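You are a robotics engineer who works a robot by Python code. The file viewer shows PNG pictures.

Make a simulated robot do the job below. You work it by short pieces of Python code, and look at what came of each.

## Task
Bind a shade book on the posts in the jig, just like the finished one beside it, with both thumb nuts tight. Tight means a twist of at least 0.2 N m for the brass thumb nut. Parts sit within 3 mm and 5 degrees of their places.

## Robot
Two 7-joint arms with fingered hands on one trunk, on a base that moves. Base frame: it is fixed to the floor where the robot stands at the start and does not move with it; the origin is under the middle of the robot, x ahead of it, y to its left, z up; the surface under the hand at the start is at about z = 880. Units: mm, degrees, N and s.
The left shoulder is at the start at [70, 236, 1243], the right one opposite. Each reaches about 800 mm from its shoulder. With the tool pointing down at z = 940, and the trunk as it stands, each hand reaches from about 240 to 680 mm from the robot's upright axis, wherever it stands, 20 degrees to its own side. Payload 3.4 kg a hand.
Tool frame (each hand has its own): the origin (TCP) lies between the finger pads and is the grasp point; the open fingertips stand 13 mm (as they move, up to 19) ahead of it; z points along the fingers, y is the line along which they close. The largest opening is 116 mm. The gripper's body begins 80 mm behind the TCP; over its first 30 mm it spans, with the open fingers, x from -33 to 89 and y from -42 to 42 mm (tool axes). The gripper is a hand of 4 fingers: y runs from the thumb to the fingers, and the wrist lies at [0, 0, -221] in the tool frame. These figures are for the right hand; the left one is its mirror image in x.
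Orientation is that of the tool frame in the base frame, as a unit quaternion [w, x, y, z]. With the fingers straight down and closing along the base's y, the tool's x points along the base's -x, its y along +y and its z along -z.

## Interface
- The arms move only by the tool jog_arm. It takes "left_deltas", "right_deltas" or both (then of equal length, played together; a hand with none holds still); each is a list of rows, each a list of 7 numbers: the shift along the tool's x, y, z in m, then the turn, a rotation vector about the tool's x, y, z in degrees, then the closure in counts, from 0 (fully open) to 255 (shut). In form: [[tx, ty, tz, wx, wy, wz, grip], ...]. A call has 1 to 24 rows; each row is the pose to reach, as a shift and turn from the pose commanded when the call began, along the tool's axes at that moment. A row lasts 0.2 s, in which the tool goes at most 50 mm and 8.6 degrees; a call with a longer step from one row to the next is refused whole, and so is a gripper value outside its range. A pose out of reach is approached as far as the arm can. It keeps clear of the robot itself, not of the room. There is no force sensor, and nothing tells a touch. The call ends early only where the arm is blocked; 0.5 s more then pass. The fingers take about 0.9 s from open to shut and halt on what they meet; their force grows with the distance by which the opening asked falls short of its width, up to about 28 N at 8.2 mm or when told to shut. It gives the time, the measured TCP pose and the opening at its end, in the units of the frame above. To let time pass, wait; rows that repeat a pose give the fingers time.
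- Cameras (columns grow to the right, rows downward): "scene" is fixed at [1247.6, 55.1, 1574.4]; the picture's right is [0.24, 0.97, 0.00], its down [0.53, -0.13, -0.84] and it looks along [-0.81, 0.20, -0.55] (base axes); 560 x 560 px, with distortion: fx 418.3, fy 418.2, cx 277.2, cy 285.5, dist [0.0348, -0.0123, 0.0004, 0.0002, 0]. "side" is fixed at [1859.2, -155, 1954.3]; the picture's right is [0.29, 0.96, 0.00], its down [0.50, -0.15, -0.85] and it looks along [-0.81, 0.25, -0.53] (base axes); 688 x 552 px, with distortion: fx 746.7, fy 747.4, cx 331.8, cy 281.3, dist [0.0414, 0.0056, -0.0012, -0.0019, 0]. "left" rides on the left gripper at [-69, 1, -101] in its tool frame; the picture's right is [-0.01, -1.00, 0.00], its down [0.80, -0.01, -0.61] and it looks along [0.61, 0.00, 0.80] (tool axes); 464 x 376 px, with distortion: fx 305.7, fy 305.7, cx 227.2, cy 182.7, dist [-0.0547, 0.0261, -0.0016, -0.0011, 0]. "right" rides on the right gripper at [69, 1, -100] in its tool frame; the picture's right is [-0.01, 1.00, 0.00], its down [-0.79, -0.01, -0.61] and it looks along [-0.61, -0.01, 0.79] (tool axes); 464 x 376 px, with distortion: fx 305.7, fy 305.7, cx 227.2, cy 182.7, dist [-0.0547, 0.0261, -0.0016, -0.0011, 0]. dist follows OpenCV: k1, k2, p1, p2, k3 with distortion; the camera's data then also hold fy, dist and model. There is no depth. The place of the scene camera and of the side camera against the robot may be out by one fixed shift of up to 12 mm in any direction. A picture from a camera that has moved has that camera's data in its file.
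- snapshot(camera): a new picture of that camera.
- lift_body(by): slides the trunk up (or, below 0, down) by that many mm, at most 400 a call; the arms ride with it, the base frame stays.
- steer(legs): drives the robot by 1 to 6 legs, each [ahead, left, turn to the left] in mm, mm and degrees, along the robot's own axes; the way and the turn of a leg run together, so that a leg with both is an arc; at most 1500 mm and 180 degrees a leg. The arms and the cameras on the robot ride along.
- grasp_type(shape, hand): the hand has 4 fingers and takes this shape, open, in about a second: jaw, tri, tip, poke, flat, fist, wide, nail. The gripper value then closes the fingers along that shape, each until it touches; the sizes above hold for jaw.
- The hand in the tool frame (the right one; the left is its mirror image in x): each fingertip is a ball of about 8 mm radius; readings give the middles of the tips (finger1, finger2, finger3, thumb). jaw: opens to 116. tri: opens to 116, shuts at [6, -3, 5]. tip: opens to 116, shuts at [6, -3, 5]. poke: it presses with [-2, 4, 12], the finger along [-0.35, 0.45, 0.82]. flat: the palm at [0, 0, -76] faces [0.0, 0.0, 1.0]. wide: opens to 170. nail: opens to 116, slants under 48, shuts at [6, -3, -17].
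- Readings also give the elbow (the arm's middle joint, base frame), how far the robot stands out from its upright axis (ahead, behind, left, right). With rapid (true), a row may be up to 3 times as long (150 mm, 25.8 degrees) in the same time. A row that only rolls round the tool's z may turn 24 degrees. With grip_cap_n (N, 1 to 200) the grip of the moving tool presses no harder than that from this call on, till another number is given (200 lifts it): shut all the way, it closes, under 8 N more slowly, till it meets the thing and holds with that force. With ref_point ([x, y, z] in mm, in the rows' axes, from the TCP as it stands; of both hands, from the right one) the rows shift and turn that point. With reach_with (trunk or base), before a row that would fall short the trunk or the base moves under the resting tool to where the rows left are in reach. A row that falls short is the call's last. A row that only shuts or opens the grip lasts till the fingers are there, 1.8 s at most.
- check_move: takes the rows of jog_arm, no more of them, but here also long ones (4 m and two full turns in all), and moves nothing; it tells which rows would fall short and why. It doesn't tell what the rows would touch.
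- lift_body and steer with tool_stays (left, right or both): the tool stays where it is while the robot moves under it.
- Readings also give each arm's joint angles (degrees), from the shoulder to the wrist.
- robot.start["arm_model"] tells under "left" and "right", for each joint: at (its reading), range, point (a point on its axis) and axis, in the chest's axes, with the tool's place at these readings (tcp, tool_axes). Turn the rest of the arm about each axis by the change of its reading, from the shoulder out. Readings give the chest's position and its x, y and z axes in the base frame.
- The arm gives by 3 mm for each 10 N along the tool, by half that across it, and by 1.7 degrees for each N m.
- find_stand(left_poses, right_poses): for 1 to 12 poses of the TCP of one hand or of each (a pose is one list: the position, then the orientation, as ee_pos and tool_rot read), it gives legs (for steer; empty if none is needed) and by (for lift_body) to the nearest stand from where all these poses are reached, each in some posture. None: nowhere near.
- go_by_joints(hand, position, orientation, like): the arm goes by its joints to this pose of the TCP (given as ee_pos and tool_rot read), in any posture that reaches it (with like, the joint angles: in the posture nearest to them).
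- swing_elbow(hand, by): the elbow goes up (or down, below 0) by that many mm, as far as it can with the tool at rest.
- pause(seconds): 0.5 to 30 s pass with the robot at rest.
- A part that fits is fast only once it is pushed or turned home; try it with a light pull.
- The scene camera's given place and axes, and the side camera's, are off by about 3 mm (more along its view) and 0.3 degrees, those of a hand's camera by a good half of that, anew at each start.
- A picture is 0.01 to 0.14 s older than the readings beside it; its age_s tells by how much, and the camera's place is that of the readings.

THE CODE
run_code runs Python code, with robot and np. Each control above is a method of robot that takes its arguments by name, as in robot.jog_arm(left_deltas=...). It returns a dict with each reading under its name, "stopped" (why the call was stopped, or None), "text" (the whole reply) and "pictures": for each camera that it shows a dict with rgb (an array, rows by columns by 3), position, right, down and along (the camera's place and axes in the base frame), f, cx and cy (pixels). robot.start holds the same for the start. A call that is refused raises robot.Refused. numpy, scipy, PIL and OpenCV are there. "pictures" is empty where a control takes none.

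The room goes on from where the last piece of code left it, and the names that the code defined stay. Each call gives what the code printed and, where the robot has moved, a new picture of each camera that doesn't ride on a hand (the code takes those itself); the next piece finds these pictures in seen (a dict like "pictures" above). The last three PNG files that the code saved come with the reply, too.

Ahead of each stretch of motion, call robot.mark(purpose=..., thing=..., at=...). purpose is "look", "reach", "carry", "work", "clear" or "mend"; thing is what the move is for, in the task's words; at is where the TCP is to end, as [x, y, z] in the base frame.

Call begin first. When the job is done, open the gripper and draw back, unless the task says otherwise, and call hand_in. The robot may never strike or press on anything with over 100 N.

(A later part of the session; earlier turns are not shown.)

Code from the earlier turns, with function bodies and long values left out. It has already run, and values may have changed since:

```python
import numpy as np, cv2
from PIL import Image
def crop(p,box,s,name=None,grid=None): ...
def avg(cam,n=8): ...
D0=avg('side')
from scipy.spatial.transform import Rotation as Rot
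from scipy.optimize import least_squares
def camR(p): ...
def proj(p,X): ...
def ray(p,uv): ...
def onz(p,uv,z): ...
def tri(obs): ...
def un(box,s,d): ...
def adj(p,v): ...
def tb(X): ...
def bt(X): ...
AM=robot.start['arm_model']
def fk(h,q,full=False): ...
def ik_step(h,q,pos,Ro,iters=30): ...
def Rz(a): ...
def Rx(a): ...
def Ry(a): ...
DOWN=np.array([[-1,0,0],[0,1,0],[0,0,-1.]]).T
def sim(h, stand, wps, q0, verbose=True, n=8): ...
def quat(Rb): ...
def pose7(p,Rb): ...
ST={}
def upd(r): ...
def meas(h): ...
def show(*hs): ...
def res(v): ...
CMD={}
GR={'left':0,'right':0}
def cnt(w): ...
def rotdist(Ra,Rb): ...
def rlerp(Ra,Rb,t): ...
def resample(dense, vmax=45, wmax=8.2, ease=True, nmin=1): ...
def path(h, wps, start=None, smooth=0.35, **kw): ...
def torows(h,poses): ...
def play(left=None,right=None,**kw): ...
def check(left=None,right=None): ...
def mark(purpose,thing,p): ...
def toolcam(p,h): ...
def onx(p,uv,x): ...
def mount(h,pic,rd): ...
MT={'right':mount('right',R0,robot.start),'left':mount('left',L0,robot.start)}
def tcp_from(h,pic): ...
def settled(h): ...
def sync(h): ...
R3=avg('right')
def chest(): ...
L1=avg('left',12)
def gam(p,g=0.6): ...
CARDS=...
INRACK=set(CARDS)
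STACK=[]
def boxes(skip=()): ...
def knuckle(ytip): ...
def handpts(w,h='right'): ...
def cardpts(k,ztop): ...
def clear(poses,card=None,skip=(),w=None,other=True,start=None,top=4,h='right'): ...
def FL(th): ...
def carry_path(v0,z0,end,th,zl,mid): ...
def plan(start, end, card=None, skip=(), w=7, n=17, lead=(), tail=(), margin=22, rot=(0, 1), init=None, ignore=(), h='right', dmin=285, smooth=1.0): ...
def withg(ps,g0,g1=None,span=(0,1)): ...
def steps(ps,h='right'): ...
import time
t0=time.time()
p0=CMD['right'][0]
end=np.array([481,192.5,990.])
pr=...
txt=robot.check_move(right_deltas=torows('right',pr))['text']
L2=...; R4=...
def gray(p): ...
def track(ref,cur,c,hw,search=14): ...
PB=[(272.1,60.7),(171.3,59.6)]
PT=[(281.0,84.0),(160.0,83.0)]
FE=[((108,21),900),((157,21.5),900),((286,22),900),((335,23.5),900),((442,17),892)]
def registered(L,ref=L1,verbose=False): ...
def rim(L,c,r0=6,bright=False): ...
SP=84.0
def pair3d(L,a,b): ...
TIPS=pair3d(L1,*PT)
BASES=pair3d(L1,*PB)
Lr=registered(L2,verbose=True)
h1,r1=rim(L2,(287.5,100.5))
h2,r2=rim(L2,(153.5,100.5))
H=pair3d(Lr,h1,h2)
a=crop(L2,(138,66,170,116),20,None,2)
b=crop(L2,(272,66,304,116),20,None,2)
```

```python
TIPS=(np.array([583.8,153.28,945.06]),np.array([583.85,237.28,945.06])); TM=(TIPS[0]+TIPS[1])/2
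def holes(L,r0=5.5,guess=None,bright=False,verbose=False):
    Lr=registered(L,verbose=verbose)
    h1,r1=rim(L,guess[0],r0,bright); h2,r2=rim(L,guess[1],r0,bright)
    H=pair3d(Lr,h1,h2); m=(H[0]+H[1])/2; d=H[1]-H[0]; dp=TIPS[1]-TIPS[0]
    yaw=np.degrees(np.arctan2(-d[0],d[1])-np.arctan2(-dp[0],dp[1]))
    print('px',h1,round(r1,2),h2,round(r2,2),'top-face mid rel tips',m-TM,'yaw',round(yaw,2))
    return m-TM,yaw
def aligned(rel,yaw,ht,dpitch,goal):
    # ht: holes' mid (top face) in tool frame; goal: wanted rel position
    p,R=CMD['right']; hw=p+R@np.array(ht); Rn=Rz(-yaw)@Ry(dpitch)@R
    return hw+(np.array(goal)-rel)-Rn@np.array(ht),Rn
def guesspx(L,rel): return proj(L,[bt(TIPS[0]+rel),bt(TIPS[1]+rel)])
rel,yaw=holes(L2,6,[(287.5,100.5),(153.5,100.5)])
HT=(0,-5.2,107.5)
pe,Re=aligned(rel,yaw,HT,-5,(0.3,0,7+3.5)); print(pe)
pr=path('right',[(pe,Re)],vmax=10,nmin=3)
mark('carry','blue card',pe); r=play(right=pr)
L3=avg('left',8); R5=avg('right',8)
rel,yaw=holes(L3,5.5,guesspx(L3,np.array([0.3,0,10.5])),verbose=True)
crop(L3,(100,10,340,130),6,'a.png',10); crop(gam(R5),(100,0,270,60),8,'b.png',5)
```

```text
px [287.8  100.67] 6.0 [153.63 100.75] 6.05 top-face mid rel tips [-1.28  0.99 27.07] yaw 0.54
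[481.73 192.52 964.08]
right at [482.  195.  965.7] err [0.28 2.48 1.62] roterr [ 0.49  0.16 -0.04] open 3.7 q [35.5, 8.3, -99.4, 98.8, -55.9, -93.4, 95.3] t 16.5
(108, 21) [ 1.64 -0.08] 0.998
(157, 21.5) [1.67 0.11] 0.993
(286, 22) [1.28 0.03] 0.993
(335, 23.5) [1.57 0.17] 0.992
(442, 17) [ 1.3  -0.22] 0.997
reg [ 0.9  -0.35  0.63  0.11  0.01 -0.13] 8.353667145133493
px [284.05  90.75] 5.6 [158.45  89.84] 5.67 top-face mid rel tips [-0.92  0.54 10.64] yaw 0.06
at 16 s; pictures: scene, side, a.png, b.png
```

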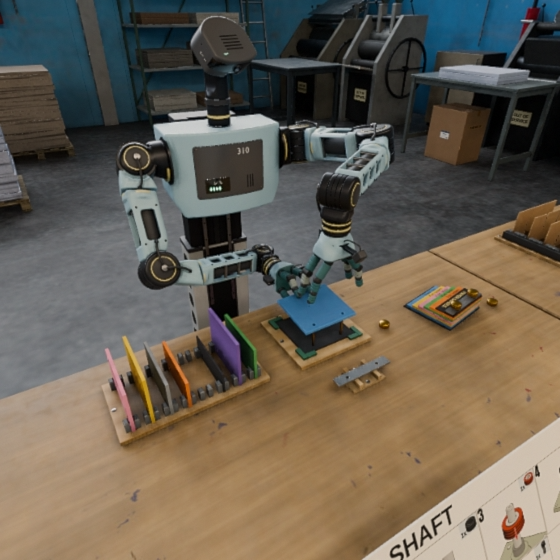

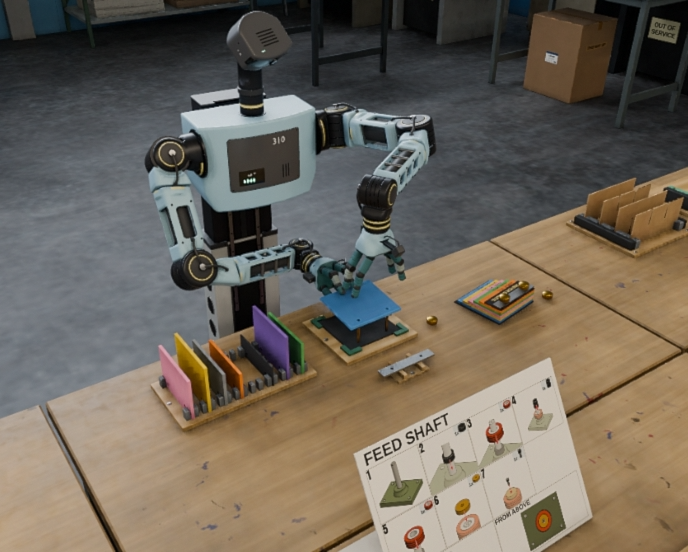

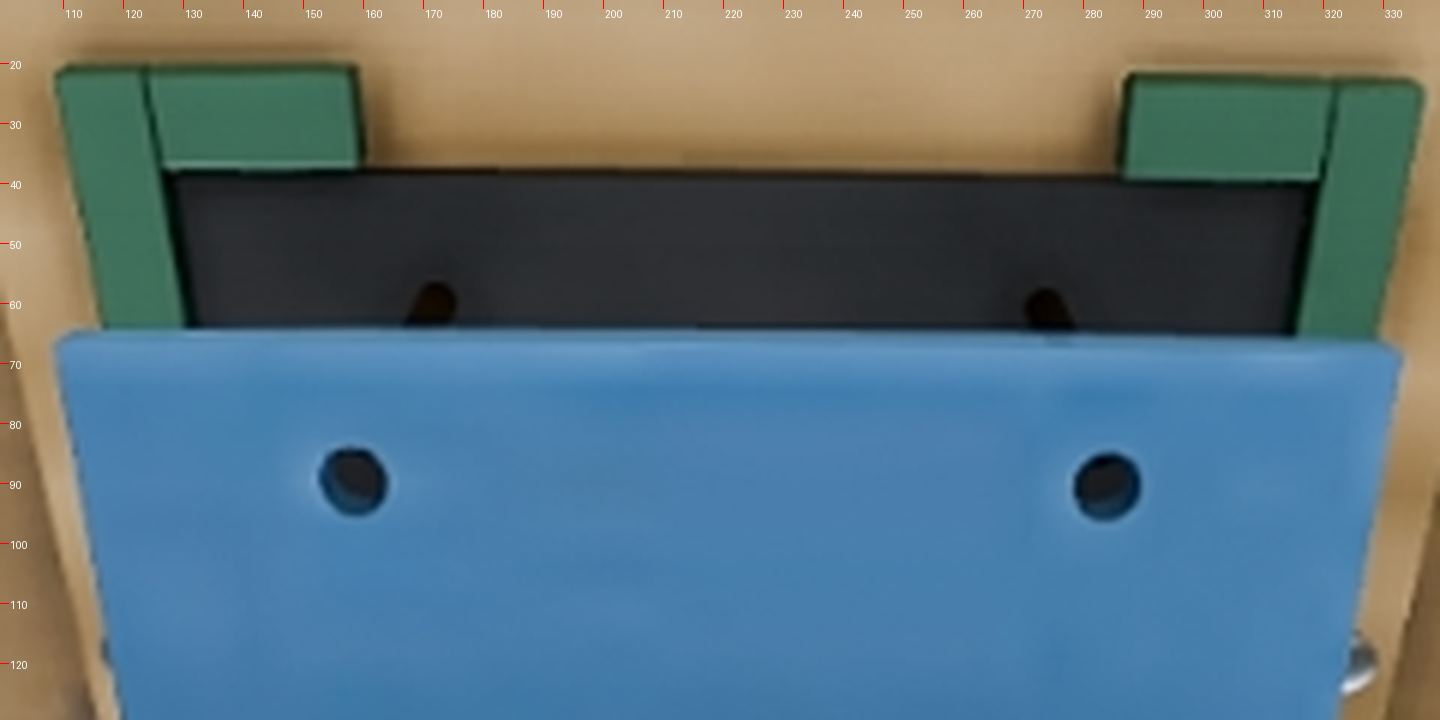

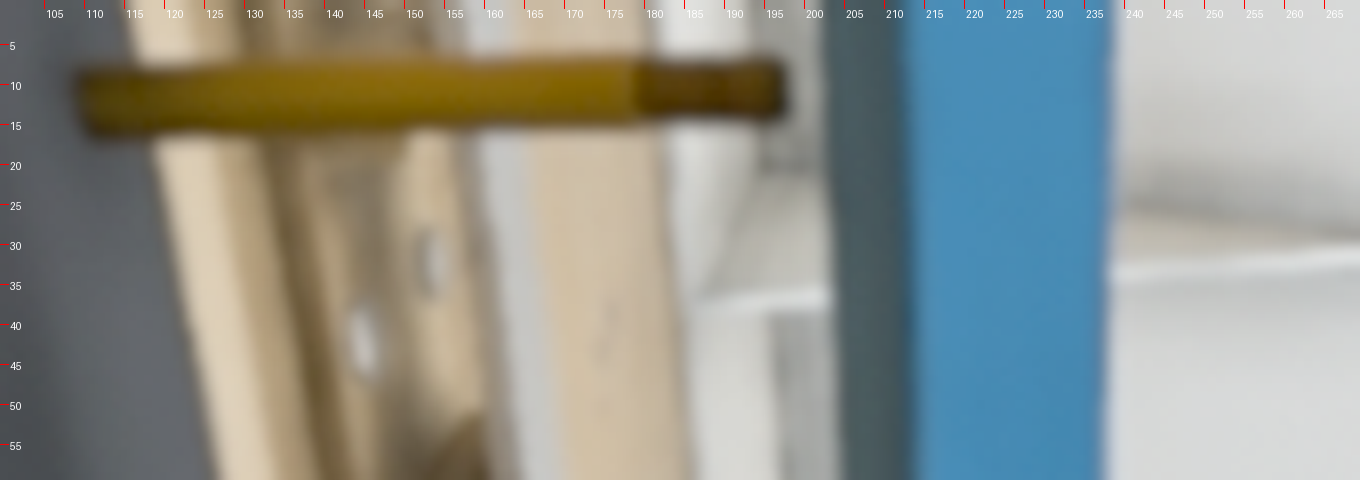

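```python
pe,Re=aligned(rel,yaw,HT,0,(0.4,0,10.0))
pr=[(pe,Re,255)]+[(pe-[0,0,d],Re,255) for d in (1.5,4,7,11,14.5)]
mark('carry','blue card',pr[-1][0]); r=play(right=pr)
L4=avg('left',8); R6=avg('right',8)
crop(L4,(100,10,340,130),6,'a.png',10); crop(R6,(0,0,464,376),3,'b.png',20)
```

```text
right at [482.61 192.52 951.  ] err [-0.44  0.42  2.05] roterr [0.36 0.06 0.02] open 4.1 q [34.7, 8.2, -99.8, 96.0, -56.7, -92.3, 97.7] t 18.0
at 18 s; pictures: scene, side, a.png, b.png
```

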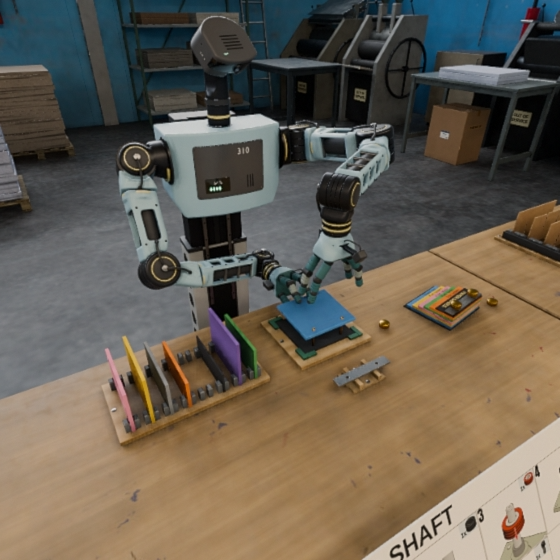

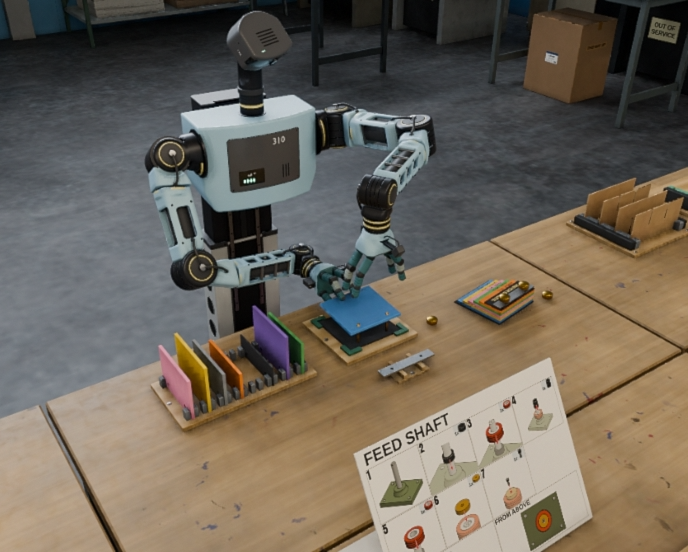

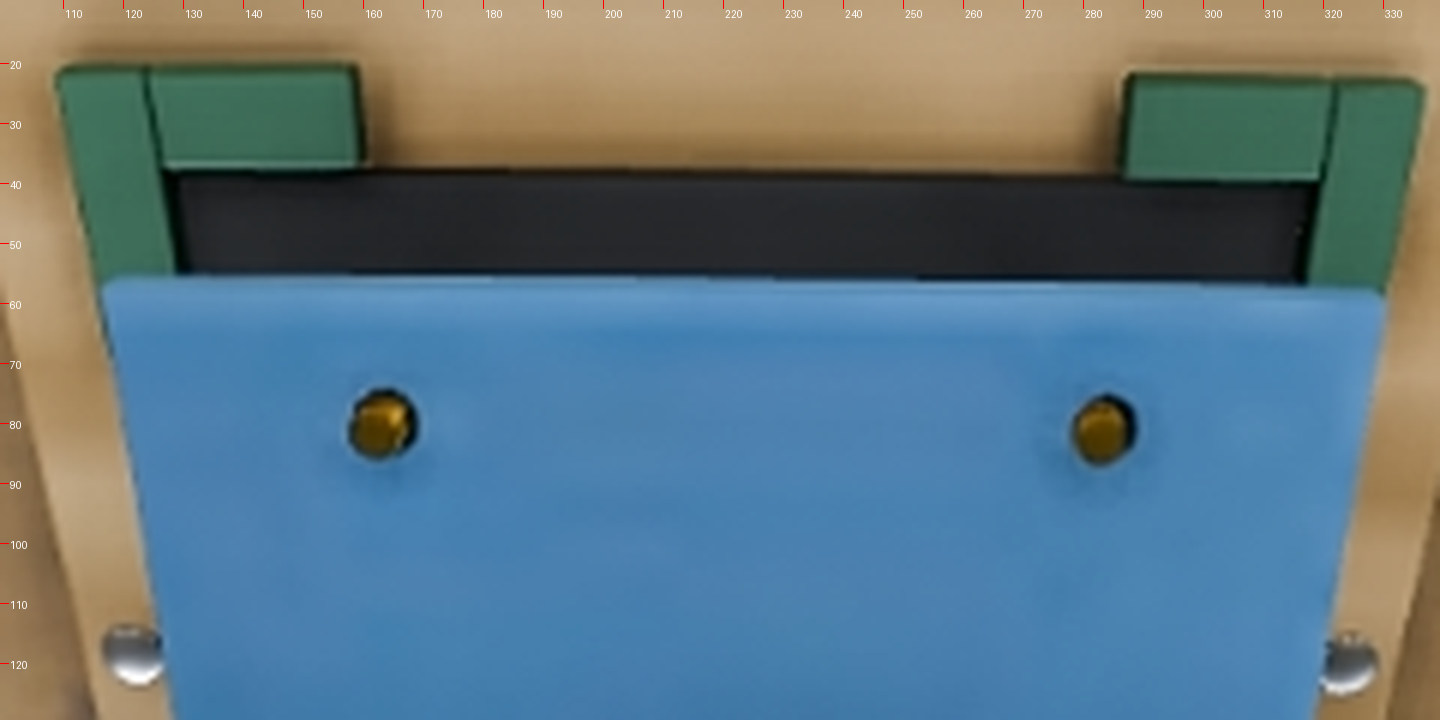

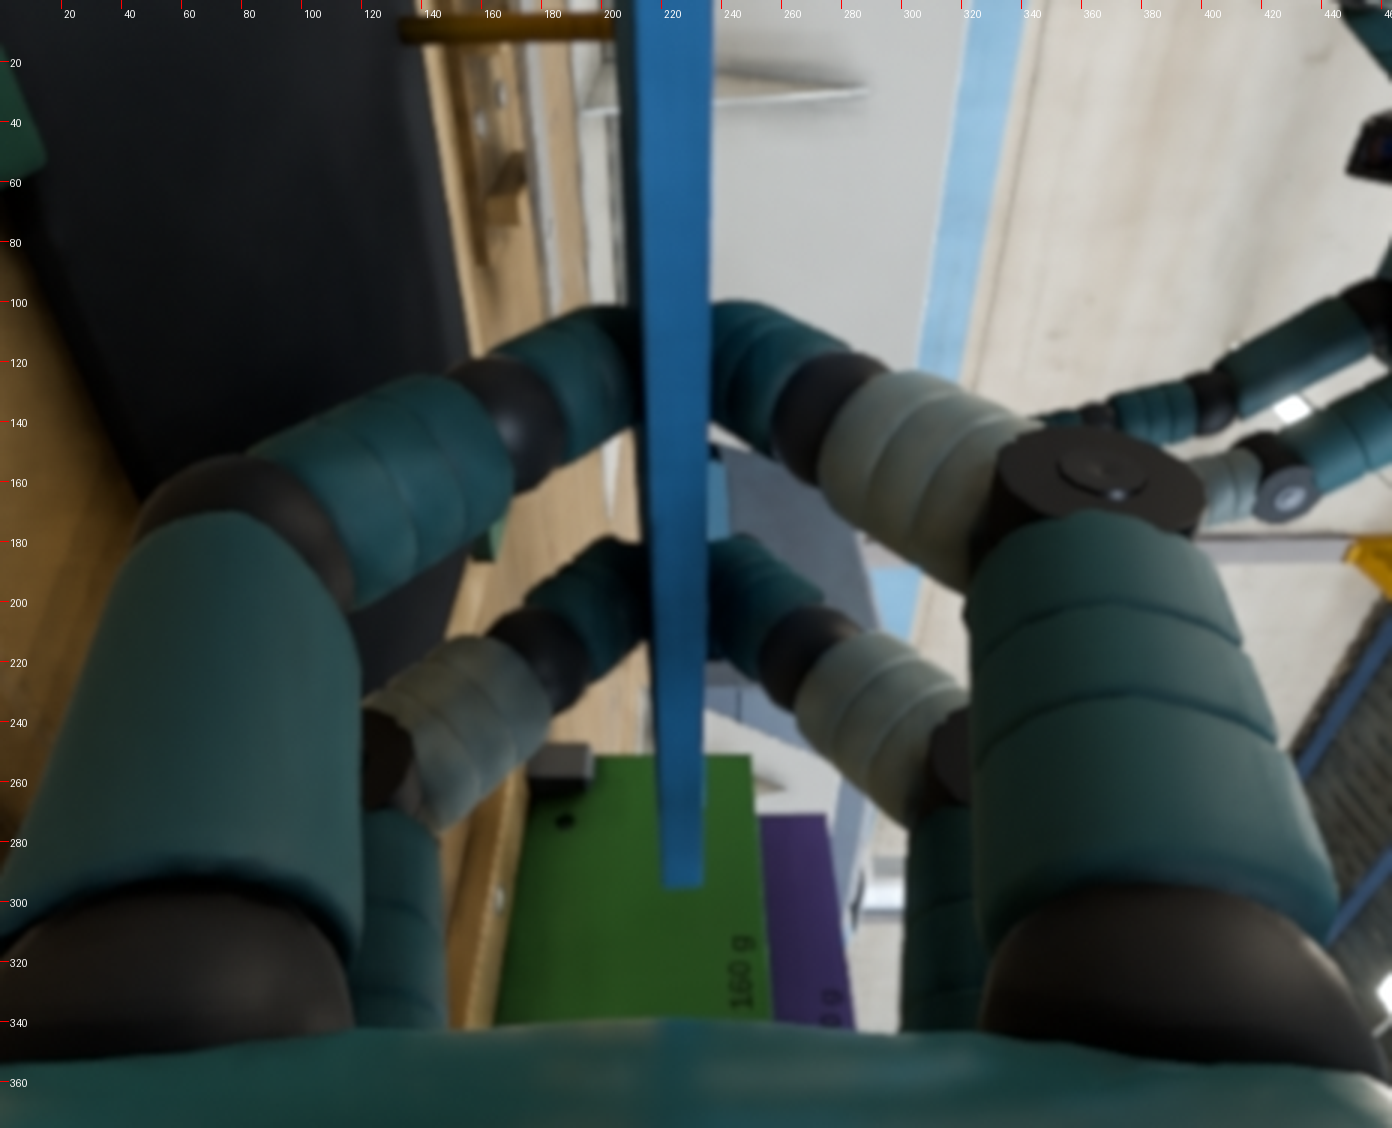

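```python
print(holes(L4,5.5,[(283.6,80.6),(163.3,79.8)],verbose=True))
for L in (L2,L3,L4):
    g=L['rgb'][:, :, 2].astype(float); 
    print([ (x,round(float(30+np.argmax(np.diff(g[30:45,x])*-1)),1)) for x in (200,240)], g[35:42,200:240].mean(1))
a=crop(gam(L4),(150,66,176,96),25,None,2); b=crop(gam(L4),(270,66,296,96),25,None,2)
Image.fromarray(np.hstack([np.array(a),np.array(b)])).save('a.png')
S2=avg('scene'); D2=avg('side')
a=crop(D0,(298,278,423,378),6); b=crop(D2,(298,278,423,378),6)
Image.fromarray(np.hstack([np.array(a),np.array(b)])).save('b.png')
```

```text
(108, 21) [ 1.87 -0.15] 0.997
(157, 21.5) [1.81 0.2 ] 0.987
(286, 22) [1.26 0.13] 0.99
(335, 23.5) [1.63 0.14] 0.992
(442, 17) [ 1.35 -0.12] 0.996
reg [ 1.05 -0.66  0.74  0.18  0.02 -0.13] 11.833685430856175
px [283.44  81.22] 5.62 [163.33  80.35] 5.89 top-face mid rel tips [ 1.04 -0.75 -2.18] yaw 0.11
(array([ 1.04, -0.75, -2.18]), np.float64(0.10722079178612))
[(200, 37.0), (240, 37.0)] [63.3  62.85 66.78 34.42 25.52 49.77 51.88]
[(200, 37.0), (240, 37.0)] [65.83 66.6  66.17 27.75 26.27 48.95 50.5 ]
[(200, 37.0), (240, 37.0)] [62.15 61.62 62.77 27.07 24.82 45.33 46.67]
at 18 s; pictures: a.png, b.png
```

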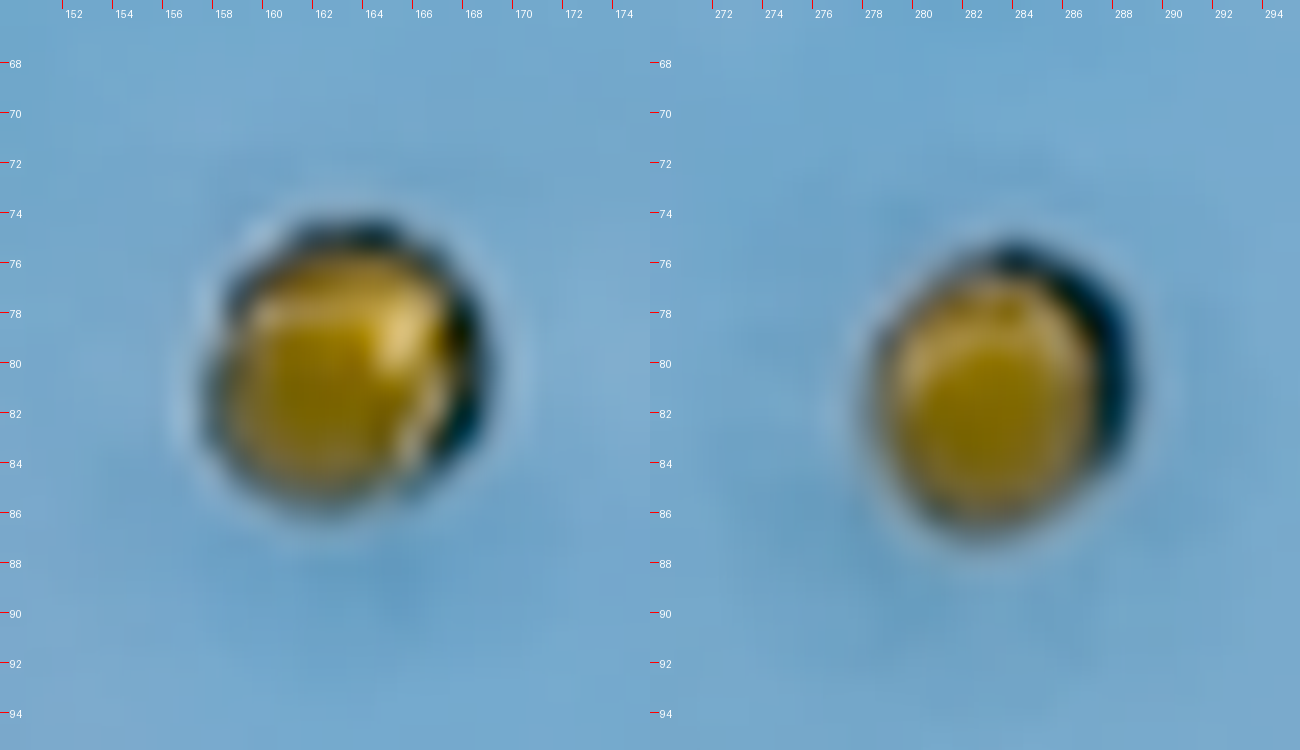

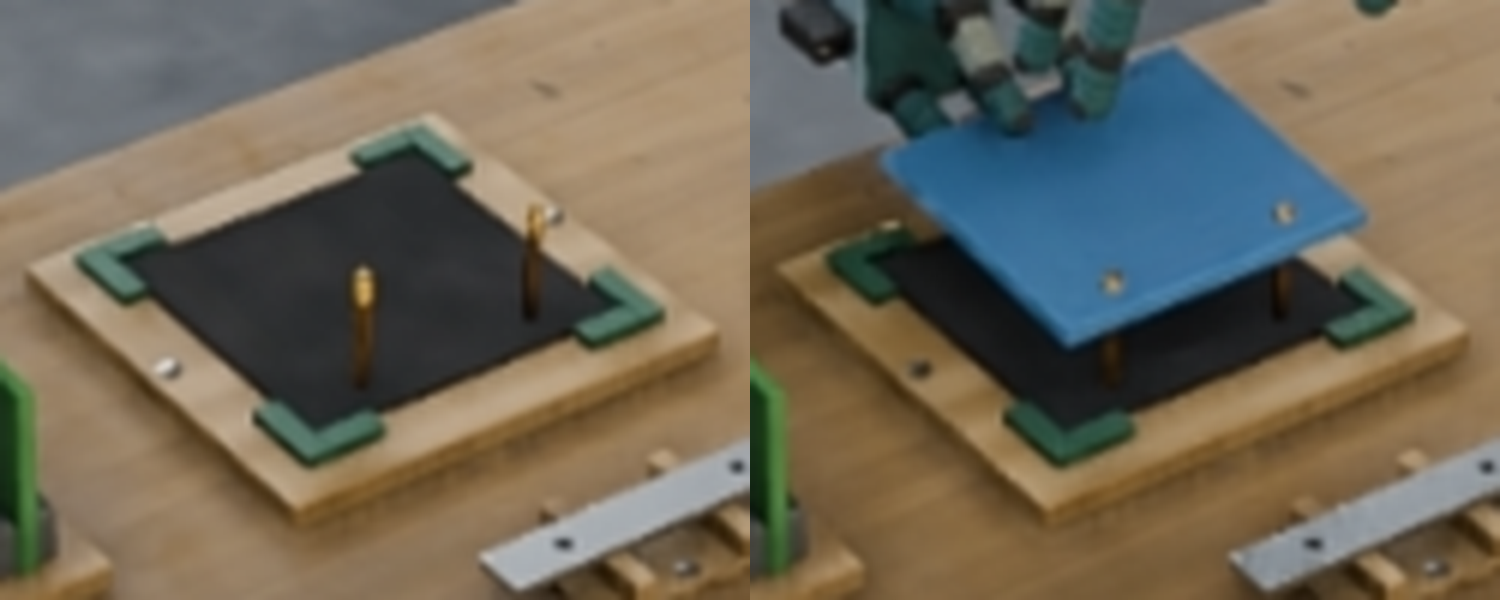

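```python
p,R=CMD['right']; g=cnt(14)
pr=[(p+[-.7,.4,0],R,cnt(8)),(p+[-.7,.4,0],R,g),(p+[-3,.4,0],R,g),(p+[-9,.4,0],R,g),(p+[-16,.4,0.5],R,g),(p+[-24,.4,2],R,g),(p+[-34,.4,6],R,cnt(18))]
mark('clear','blue card',pr[-1][0]); r=play(right=pr)
L5=avg('left',8); R7=avg('right',8)
crop(L5,(0,0,464,376),3,'a.png',20); crop(R7,(0,0,464,376),3,'b.png',20)
```

```text
right at [450.08 194.15 957.8 ] err [1.03 1.65 2.85] roterr [0.44 0.22 0.2 ] open 18.3 q [33.1, 8.3, -102.6, 100.0, -58.7, -96.8, 95.6] t 20.2
at 20 s; pictures: scene, side, a.png, b.png
```

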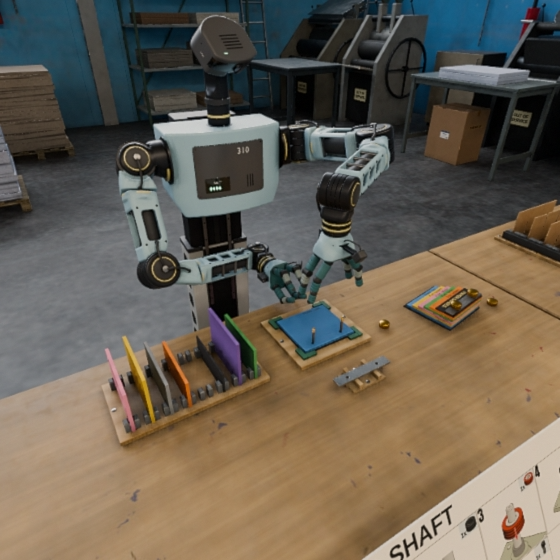

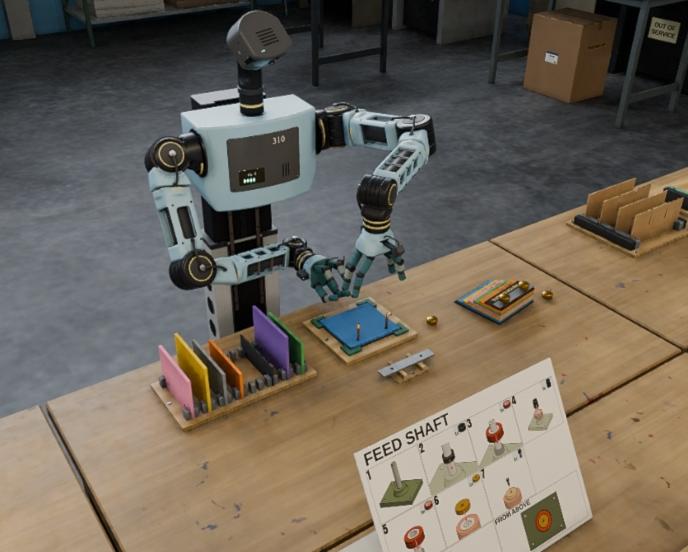

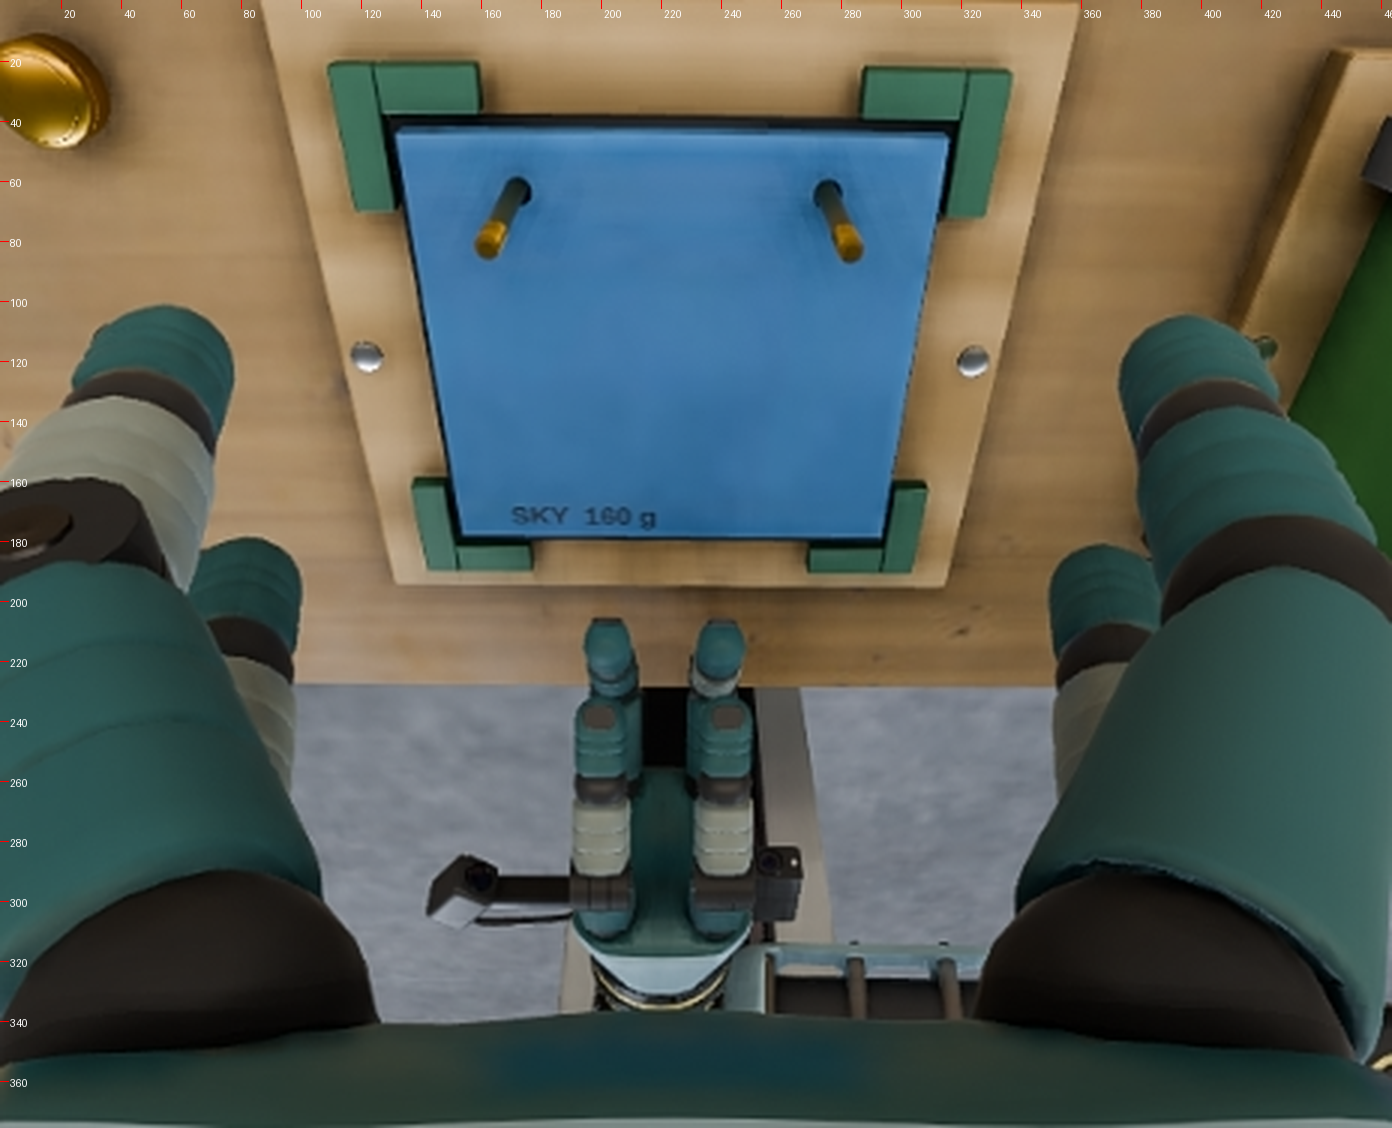

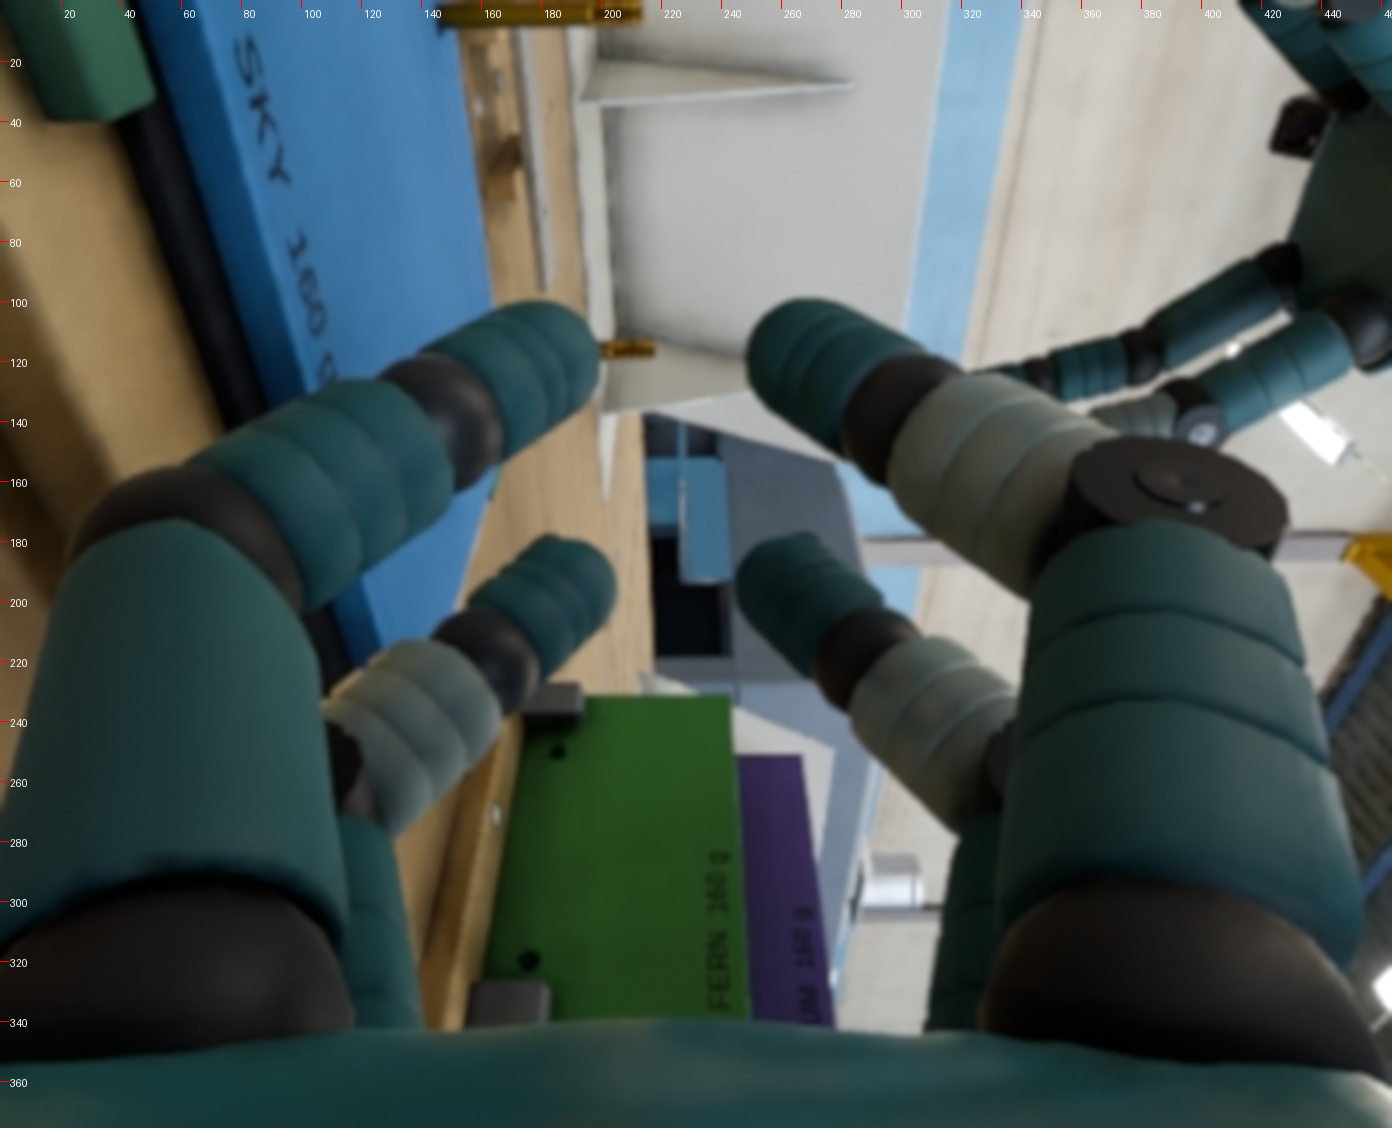

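```python
STACK.append('blue')
for k in CARDS:
    if k!='black': CARDS[k]=(CARDS[k][0],CARDS[k][1],7.0)
def blend(h,a=.4):
    p,R=CMD[h]; pm,Rm=meas(h); ps,Rs=settled(h)
    CMD[h]=(p+a*((pm+ps)/2-p),rlerp(R,rlerp(Rm,Rs,.5),a))
p,R=CMD['right']; CMD['right']=(p+[.5,1.5,2.0],Rot.from_rotvec(np.radians([.4,.1,.05])).as_matrix()@R)
print(CMD['right'][0],settled('right')[0])
def safe_play(pr,purpose,thing,h='right',**kw):
    txt=robot.check_move(**{h+'_deltas':torows(h,pr[:24])})['text']
    if not txt.startswith('every row'): print(txt); return None
    mark(purpose,thing,pr[-1][0]); return play(**{h:pr},**kw)
end=np.array([538,-245.8,1034.])
pr=withg(plan(CMD['right'],(end,DOWN),None,w=22,n=15,tail=[(end+[0,4,9],DOWN)],rot=(0.0,1),init=(40,0,90),margin=22),GR['right'],cnt(22),(0,.3))
steps(pr); clear(pr,None,top=6)
for p,R,g in pr: print(p,R[:,2])
print(robot.check_move(right_deltas=torows('right',pr))['text'])
```

```text
[449.55 193.99 956.95] [449.12 194.89 957.65]
max step 36.161635095737786 7.5306126363353565
17 rows; clearances [(('hand', 'yellow'), (17.0, 16.0)), (('hand', 'purple'), (18.2, 6.3)), (('hand', 'blk461118'), (25.1, 0.0)), (('hand', 'jig'), (26.9, 0.0)), (('hand', 'green'), (29.4, 4.3)), (('hand', 'pink'), (31.8, 16.0))]
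[469.65 167.58 971.3 ] [ 0.99  0.06 -0.08]
[489.08 140.94 985.52] [ 0.98  0.13 -0.16]
[507.17 113.84 999.45] [ 0.95  0.19 -0.25]
[ 523.2    86.04 1012.95] [ 0.91  0.24 -0.33]
[ 536.42   57.28 1025.85] [ 0.86  0.28 -0.42]
[ 546.     27.28 1037.99] [ 0.81  0.31 -0.51]
[ 551.97   -3.97 1048.71] [ 0.74  0.32 -0.59]
[ 554.99  -36.39 1057.05] [ 0.67  0.33 -0.67]
[ 555.67  -69.38 1062.5 ] [ 0.59  0.33 -0.74]
[ 554.57 -102.09 1065.41] [ 0.51  0.31 -0.8 ]
[ 552.21 -133.66 1066.08] [ 0.42  0.28 -0.86]
[ 549.06 -163.23 1064.75] [ 0.33  0.24 -0.91]
[ 545.6  -189.86 1061.64] [ 0.25  0.2  -0.95]
[ 542.29 -212.57 1056.89] [ 0.16  0.14 -0.98]
[ 539.6  -230.28 1050.65] [ 0.08  0.07 -0.99]
[ 538.  -241.8 1043. ] [ 0.  0. -1.]
[ 538.  -245.8 1034. ] [ 0.  0. -1.]
every row is in reach
right fingertips at the last pose, as now bent (base frame): [[562.0, -69.0, 1029.0], [598.0, -58.0, 1029.0], [608.0, -91.0, 1029.0], [572.0, -102.0, 1029.0]]
at 20 s; pictures: scene, side
```

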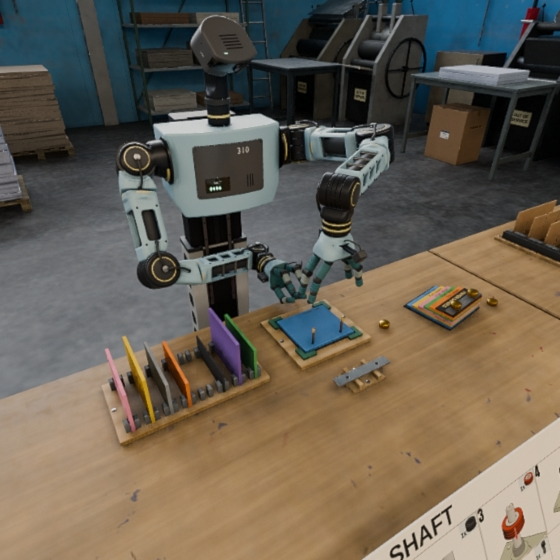

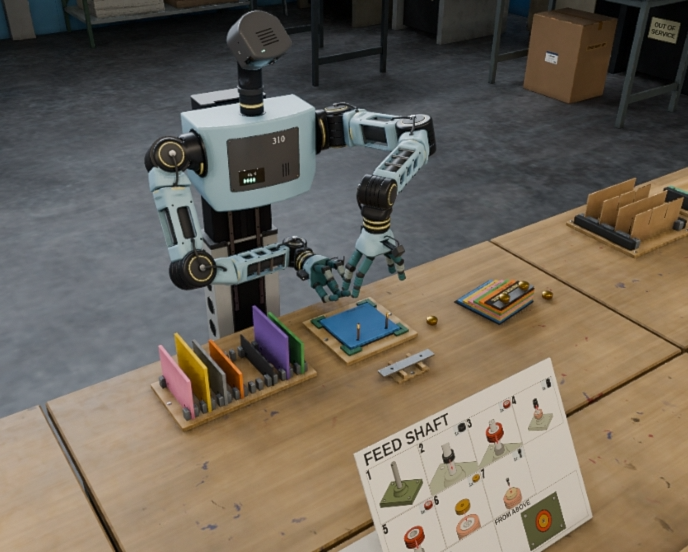

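```python
r=safe_play(pr,'reach','yellow card'); blend('right'); print(CMD['right'][0],settled('right')[0])
Rp=avg('right',6); crop(Rp,(0,0,464,376),3,'a.png',20)
def edge_in_tool(pic,ztop_tool,rows=(10,60,150),c0=224.5,hw=30):
    # top edge of the card under the hand: its middle in tool y
    q=dict(pic); t,M=MT['right']; q['position']=t; q['right'],q['down'],q['along']=M; out=[]
    im=pic['rgb'].astype(float)
    for rw in rows:
        ln=im[rw-2:rw+3].mean(0); d=np.linalg.norm(np.diff(ln,axis=0),axis=1); x=np.arange(len(d))+.5
        c=int(c0); a=c-hw+np.argmax(d[c-hw:c]); b=c+np.argmax(d[c:c+hw])
        xa=(d[a-2:a+3]*x[a-2:a+3]).sum()/d[a-2:a+3].sum(); xb=(d[b-2:b+3]*x[b-2:b+3]).sum()/d[b-2:b+3].sum()
        A_,B_=onz(q,(xa,rw),ztop_tool),onz(q,(xb,rw),ztop_tool); out.append(((A_+B_)/2,B_[1]-A_[1]))
    return out
print(edge_in_tool(R3,-10.5,rows=(10,60,250,280))); print(edge_in_tool(Rp,25,rows=(10,60,160,235),hw=22))
```

```text
right at [ 536.25 -246.33 1035.  ] err [-1.75 -0.53  1.  ] roterr [ 0.11 -0.02 -0.1 ] open 21.8 q [94.5, 61.7, -94.2, 86.0, 92.2, -89.6, -70.6] t 25.0
[ 537.24 -246.16 1034.56] [ 535.97 -247.09 1035.79]
[(array([ 57.43,  -1.26, -10.5 ]), np.float64(6.8470378655988196)), (array([ 44.8 ,  -1.28, -10.5 ]), np.float64(6.903188944500888)), (array([-36.49,  -1.41, -10.5 ]), np.float64(6.9813861955698995)), (array([-58.95,  -1.36, -10.5 ]), np.float64(6.793444518086736))]
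[(array([52.65,  0.94, 25.  ]), np.float64(6.857828549363572)), (array([34.99,  0.89, 25.  ]), np.float64(6.717722165885915)), (array([-12.15,   0.99,  25.  ]), np.float64(6.695647295358565)), (array([-65.08,   0.99,  25.  ]), np.float64(6.880553493113611))]
at 25 s; pictures: scene, side, a.png
```

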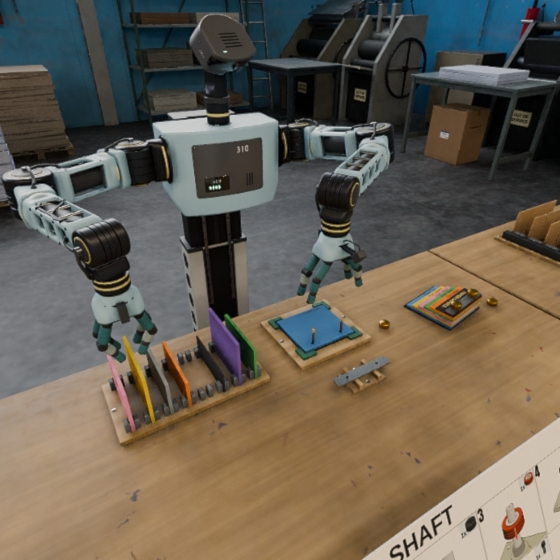

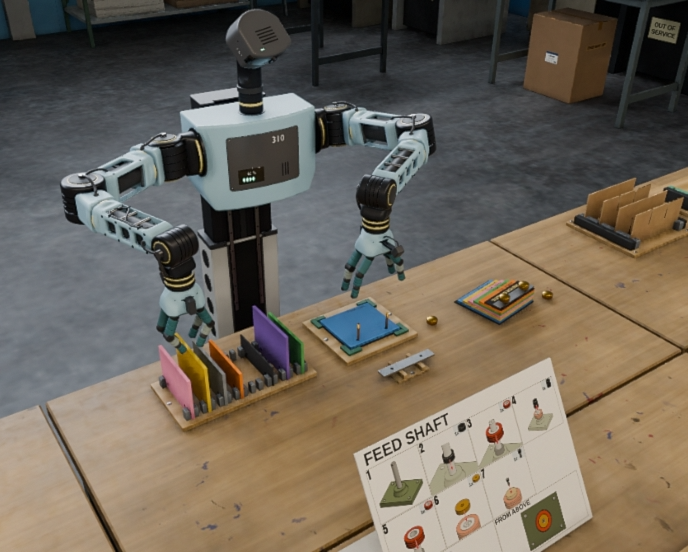

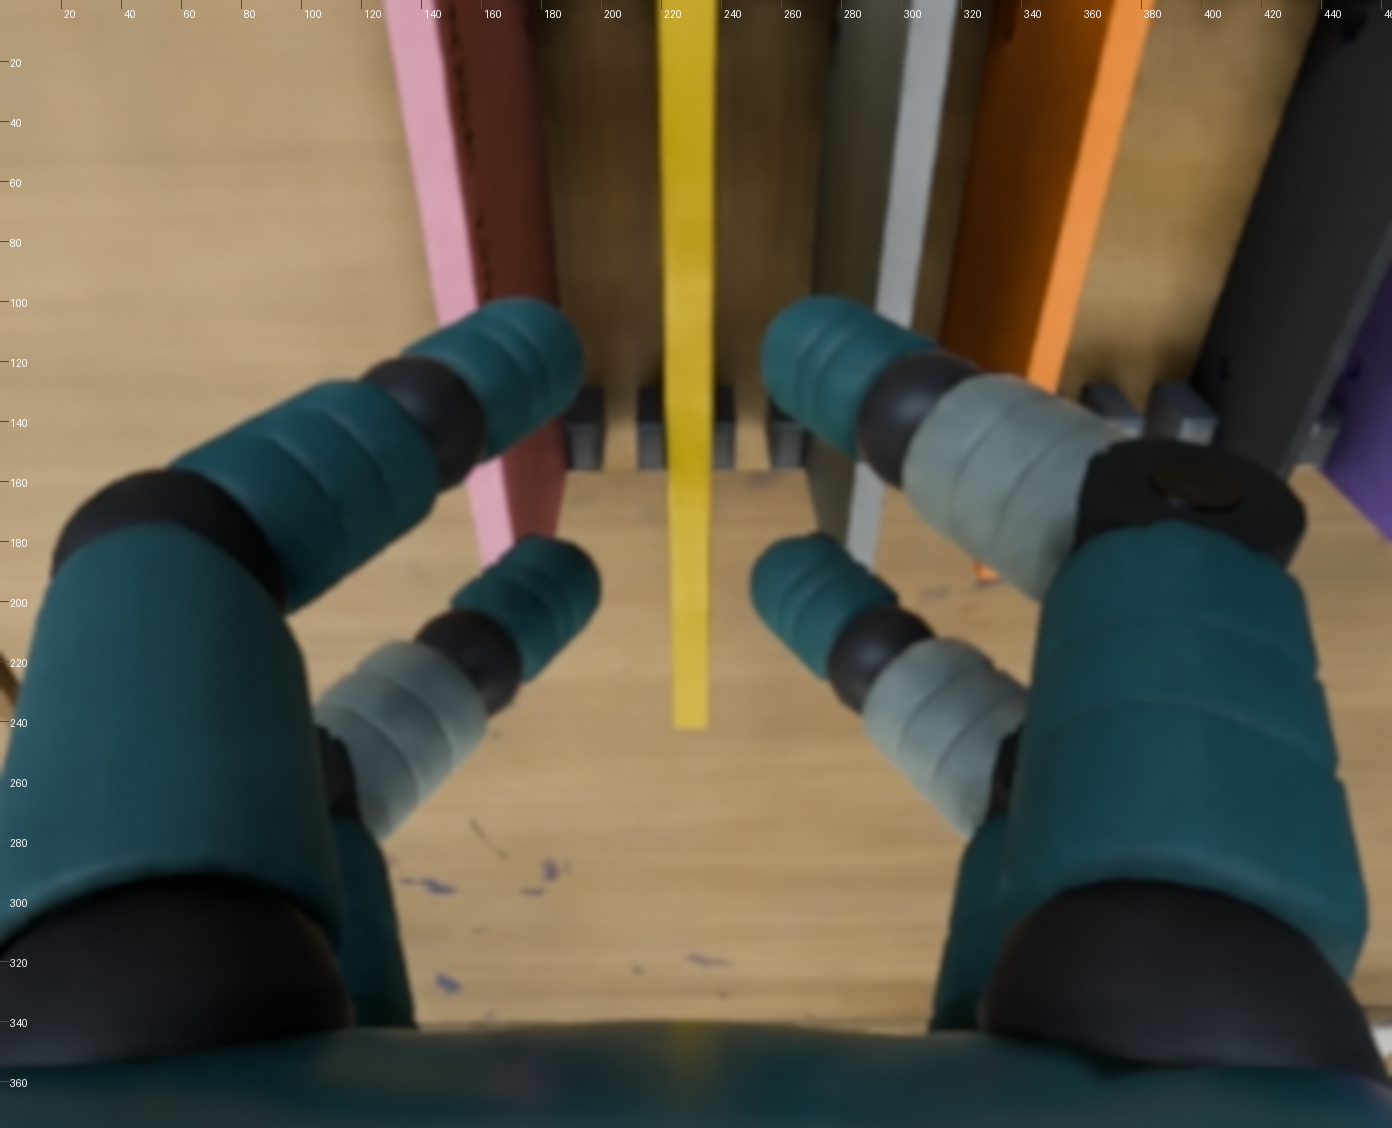

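```python
def toolpic(pic,h='right'):
    q=dict(pic); t,M=MT[h]; q['position']=t; q['right'],q['down'],q['along']=M; return q
print(onz(toolpic(R3),(225,296),-10.5),onz(toolpic(Rp),(229,242),26))
p=CMD['right'][0]; gp=np.array([p[0]+1.0,p[1]+2.3,1001.])
pr=path('right',[((gp[0],gp[1],1020),DOWN),(gp,DOWN)],vmax=16); pr+=[(gp,DOWN,255)]
r=safe_play(pr,'reach','yellow card'); print(ST['right_fingertips'])
Rg=avg('right',6); print(edge_in_tool(Rg,-8,rows=(10,60,250,280)))
def carry(card,ztop,end,th,n=17,margin=22,up=(14,42),R0_=DOWN,updir=(0,0,1),init=(40,-60,130),rot=(0.05,.95),Rend=None):
    p0=CMD['right'][0]; end=np.array(end,float); Rf=FL(th) if Rend is None else Rend
    pr=withg(plan(CMD['right'],(end,Rf),cardpts(card,ztop),skip=(card,),n=n,lead=[(p0+np.array(updir)*d,R0_) for d in up],tail=[(end+[-2,-9,5],Rf)],rot=rot,init=init,margin=margin,w=2),255)
    steps(pr); clear(pr,cardpts(card,ztop),skip=(card,),w=2,top=6); return pr
pr=carry('yellow',-8,(494,193.5,976),2,n=18)
for p,R,g in pr: print(p,R[:,2])
print(robot.check_move(right_deltas=torows('right',pr))['text'])
crop(Rg,(0,0,464,376),2,'a.png',20)
```

```text
[-72.98  -1.65 -10.5 ] [-72.37   0.56  26.  ]
right at [ 537.49 -243.98  998.8 ] err [-0.76 -0.12 -2.2 ] roterr [ 0.11 -0.02 -0.1 ] open 3.9 q [90.5, 61.2, -94.9, 85.9, 90.6, -85.3, -70.2] t 27.8
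[[19.1, 8.6, 4.3], [-18.8, 9.7, 3.4], [-19.0, -7.6, 3.8], [18.5, -8.2, 2.2]]
[(array([57.09, -0.38, -8.  ]), np.float64(7.034775691713747)), (array([44.1 , -0.36, -8.  ]), np.float64(6.913740935825993)), (array([-39.47,  -0.31,  -8.  ]), np.float64(6.8196956080869455)), (array([-62.55,  -0.28,  -8.  ]), np.float64(6.920588130543705))]
max step 40.47460375855459 6.950414962405514
22 rows; clearances [(('card', 'rack'), (14.0, 0.0)), (('card', 'clipNgray'), (18.0, 0.0)), (('card', 'clipFgray'), (18.0, 0.0)), (('card', 'purple'), (18.0, 9.3)), (('card', 'gray'), (18.1, 3.3)), (('card', 'post234.5'), (18.2, 21.0))]
[ 538.24 -243.86 1015.  ] [ 0.  0. -1.]
[ 538.24 -243.86 1043.  ] [ 0.  0. -1.]
[ 539.84 -246.49 1070.06] [ 0.  0. -1.]
[ 542.64 -247.24 1094.28] [ 0.08  0.07 -0.99]
[ 546.29 -241.53 1113.66] [ 0.15  0.13 -0.98]
[ 550.44 -230.12 1128.08] [ 0.23  0.18 -0.96]
[ 554.76 -213.72 1137.6 ] [ 0.31  0.23 -0.92]
[ 558.93 -192.91 1142.2 ] [ 0.39  0.27 -0.88]
[ 562.61 -168.17 1141.72] [ 0.47  0.3  -0.83]
[ 565.46 -139.9  1135.91] [ 0.55  0.31 -0.78]
[ 567.12 -108.43 1124.39] [ 0.62  0.32 -0.71]
[ 567.2   -74.73 1108.77] [ 0.69  0.32 -0.65]
[ 565.29  -39.77 1090.59] [ 0.76  0.31 -0.57]
[ 560.9    -4.45 1071.32] [ 0.82  0.3  -0.5 ]
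[ 553.53   30.33 1052.4 ] [ 0.87  0.27 -0.42]
[ 542.64   63.63 1035.29] [ 0.91  0.23 -0.34]
[ 529.9    94.91 1020.41] [ 0.95  0.18 -0.26]
[ 516.88  123.44 1007.62] [ 0.97  0.13 -0.18]
[505.15 148.46 996.82] [ 0.99  0.07 -0.11]
[496.3  169.13 987.95] [ 1.    0.   -0.04]
[492.  184.5 981. ] [ 1.    0.   -0.03]
[494.  193.5 976. ] [ 1.    0.   -0.03]
every row is in reach
right fingertips at the last pose, as now bent (base frame): [[415.0, 348.0, 983.0], [426.0, 311.0, 983.0], [425.0, 311.0, 967.0], [413.0, 347.0, 966.0]]
at 28 s; pictures: scene, side, a.png
```

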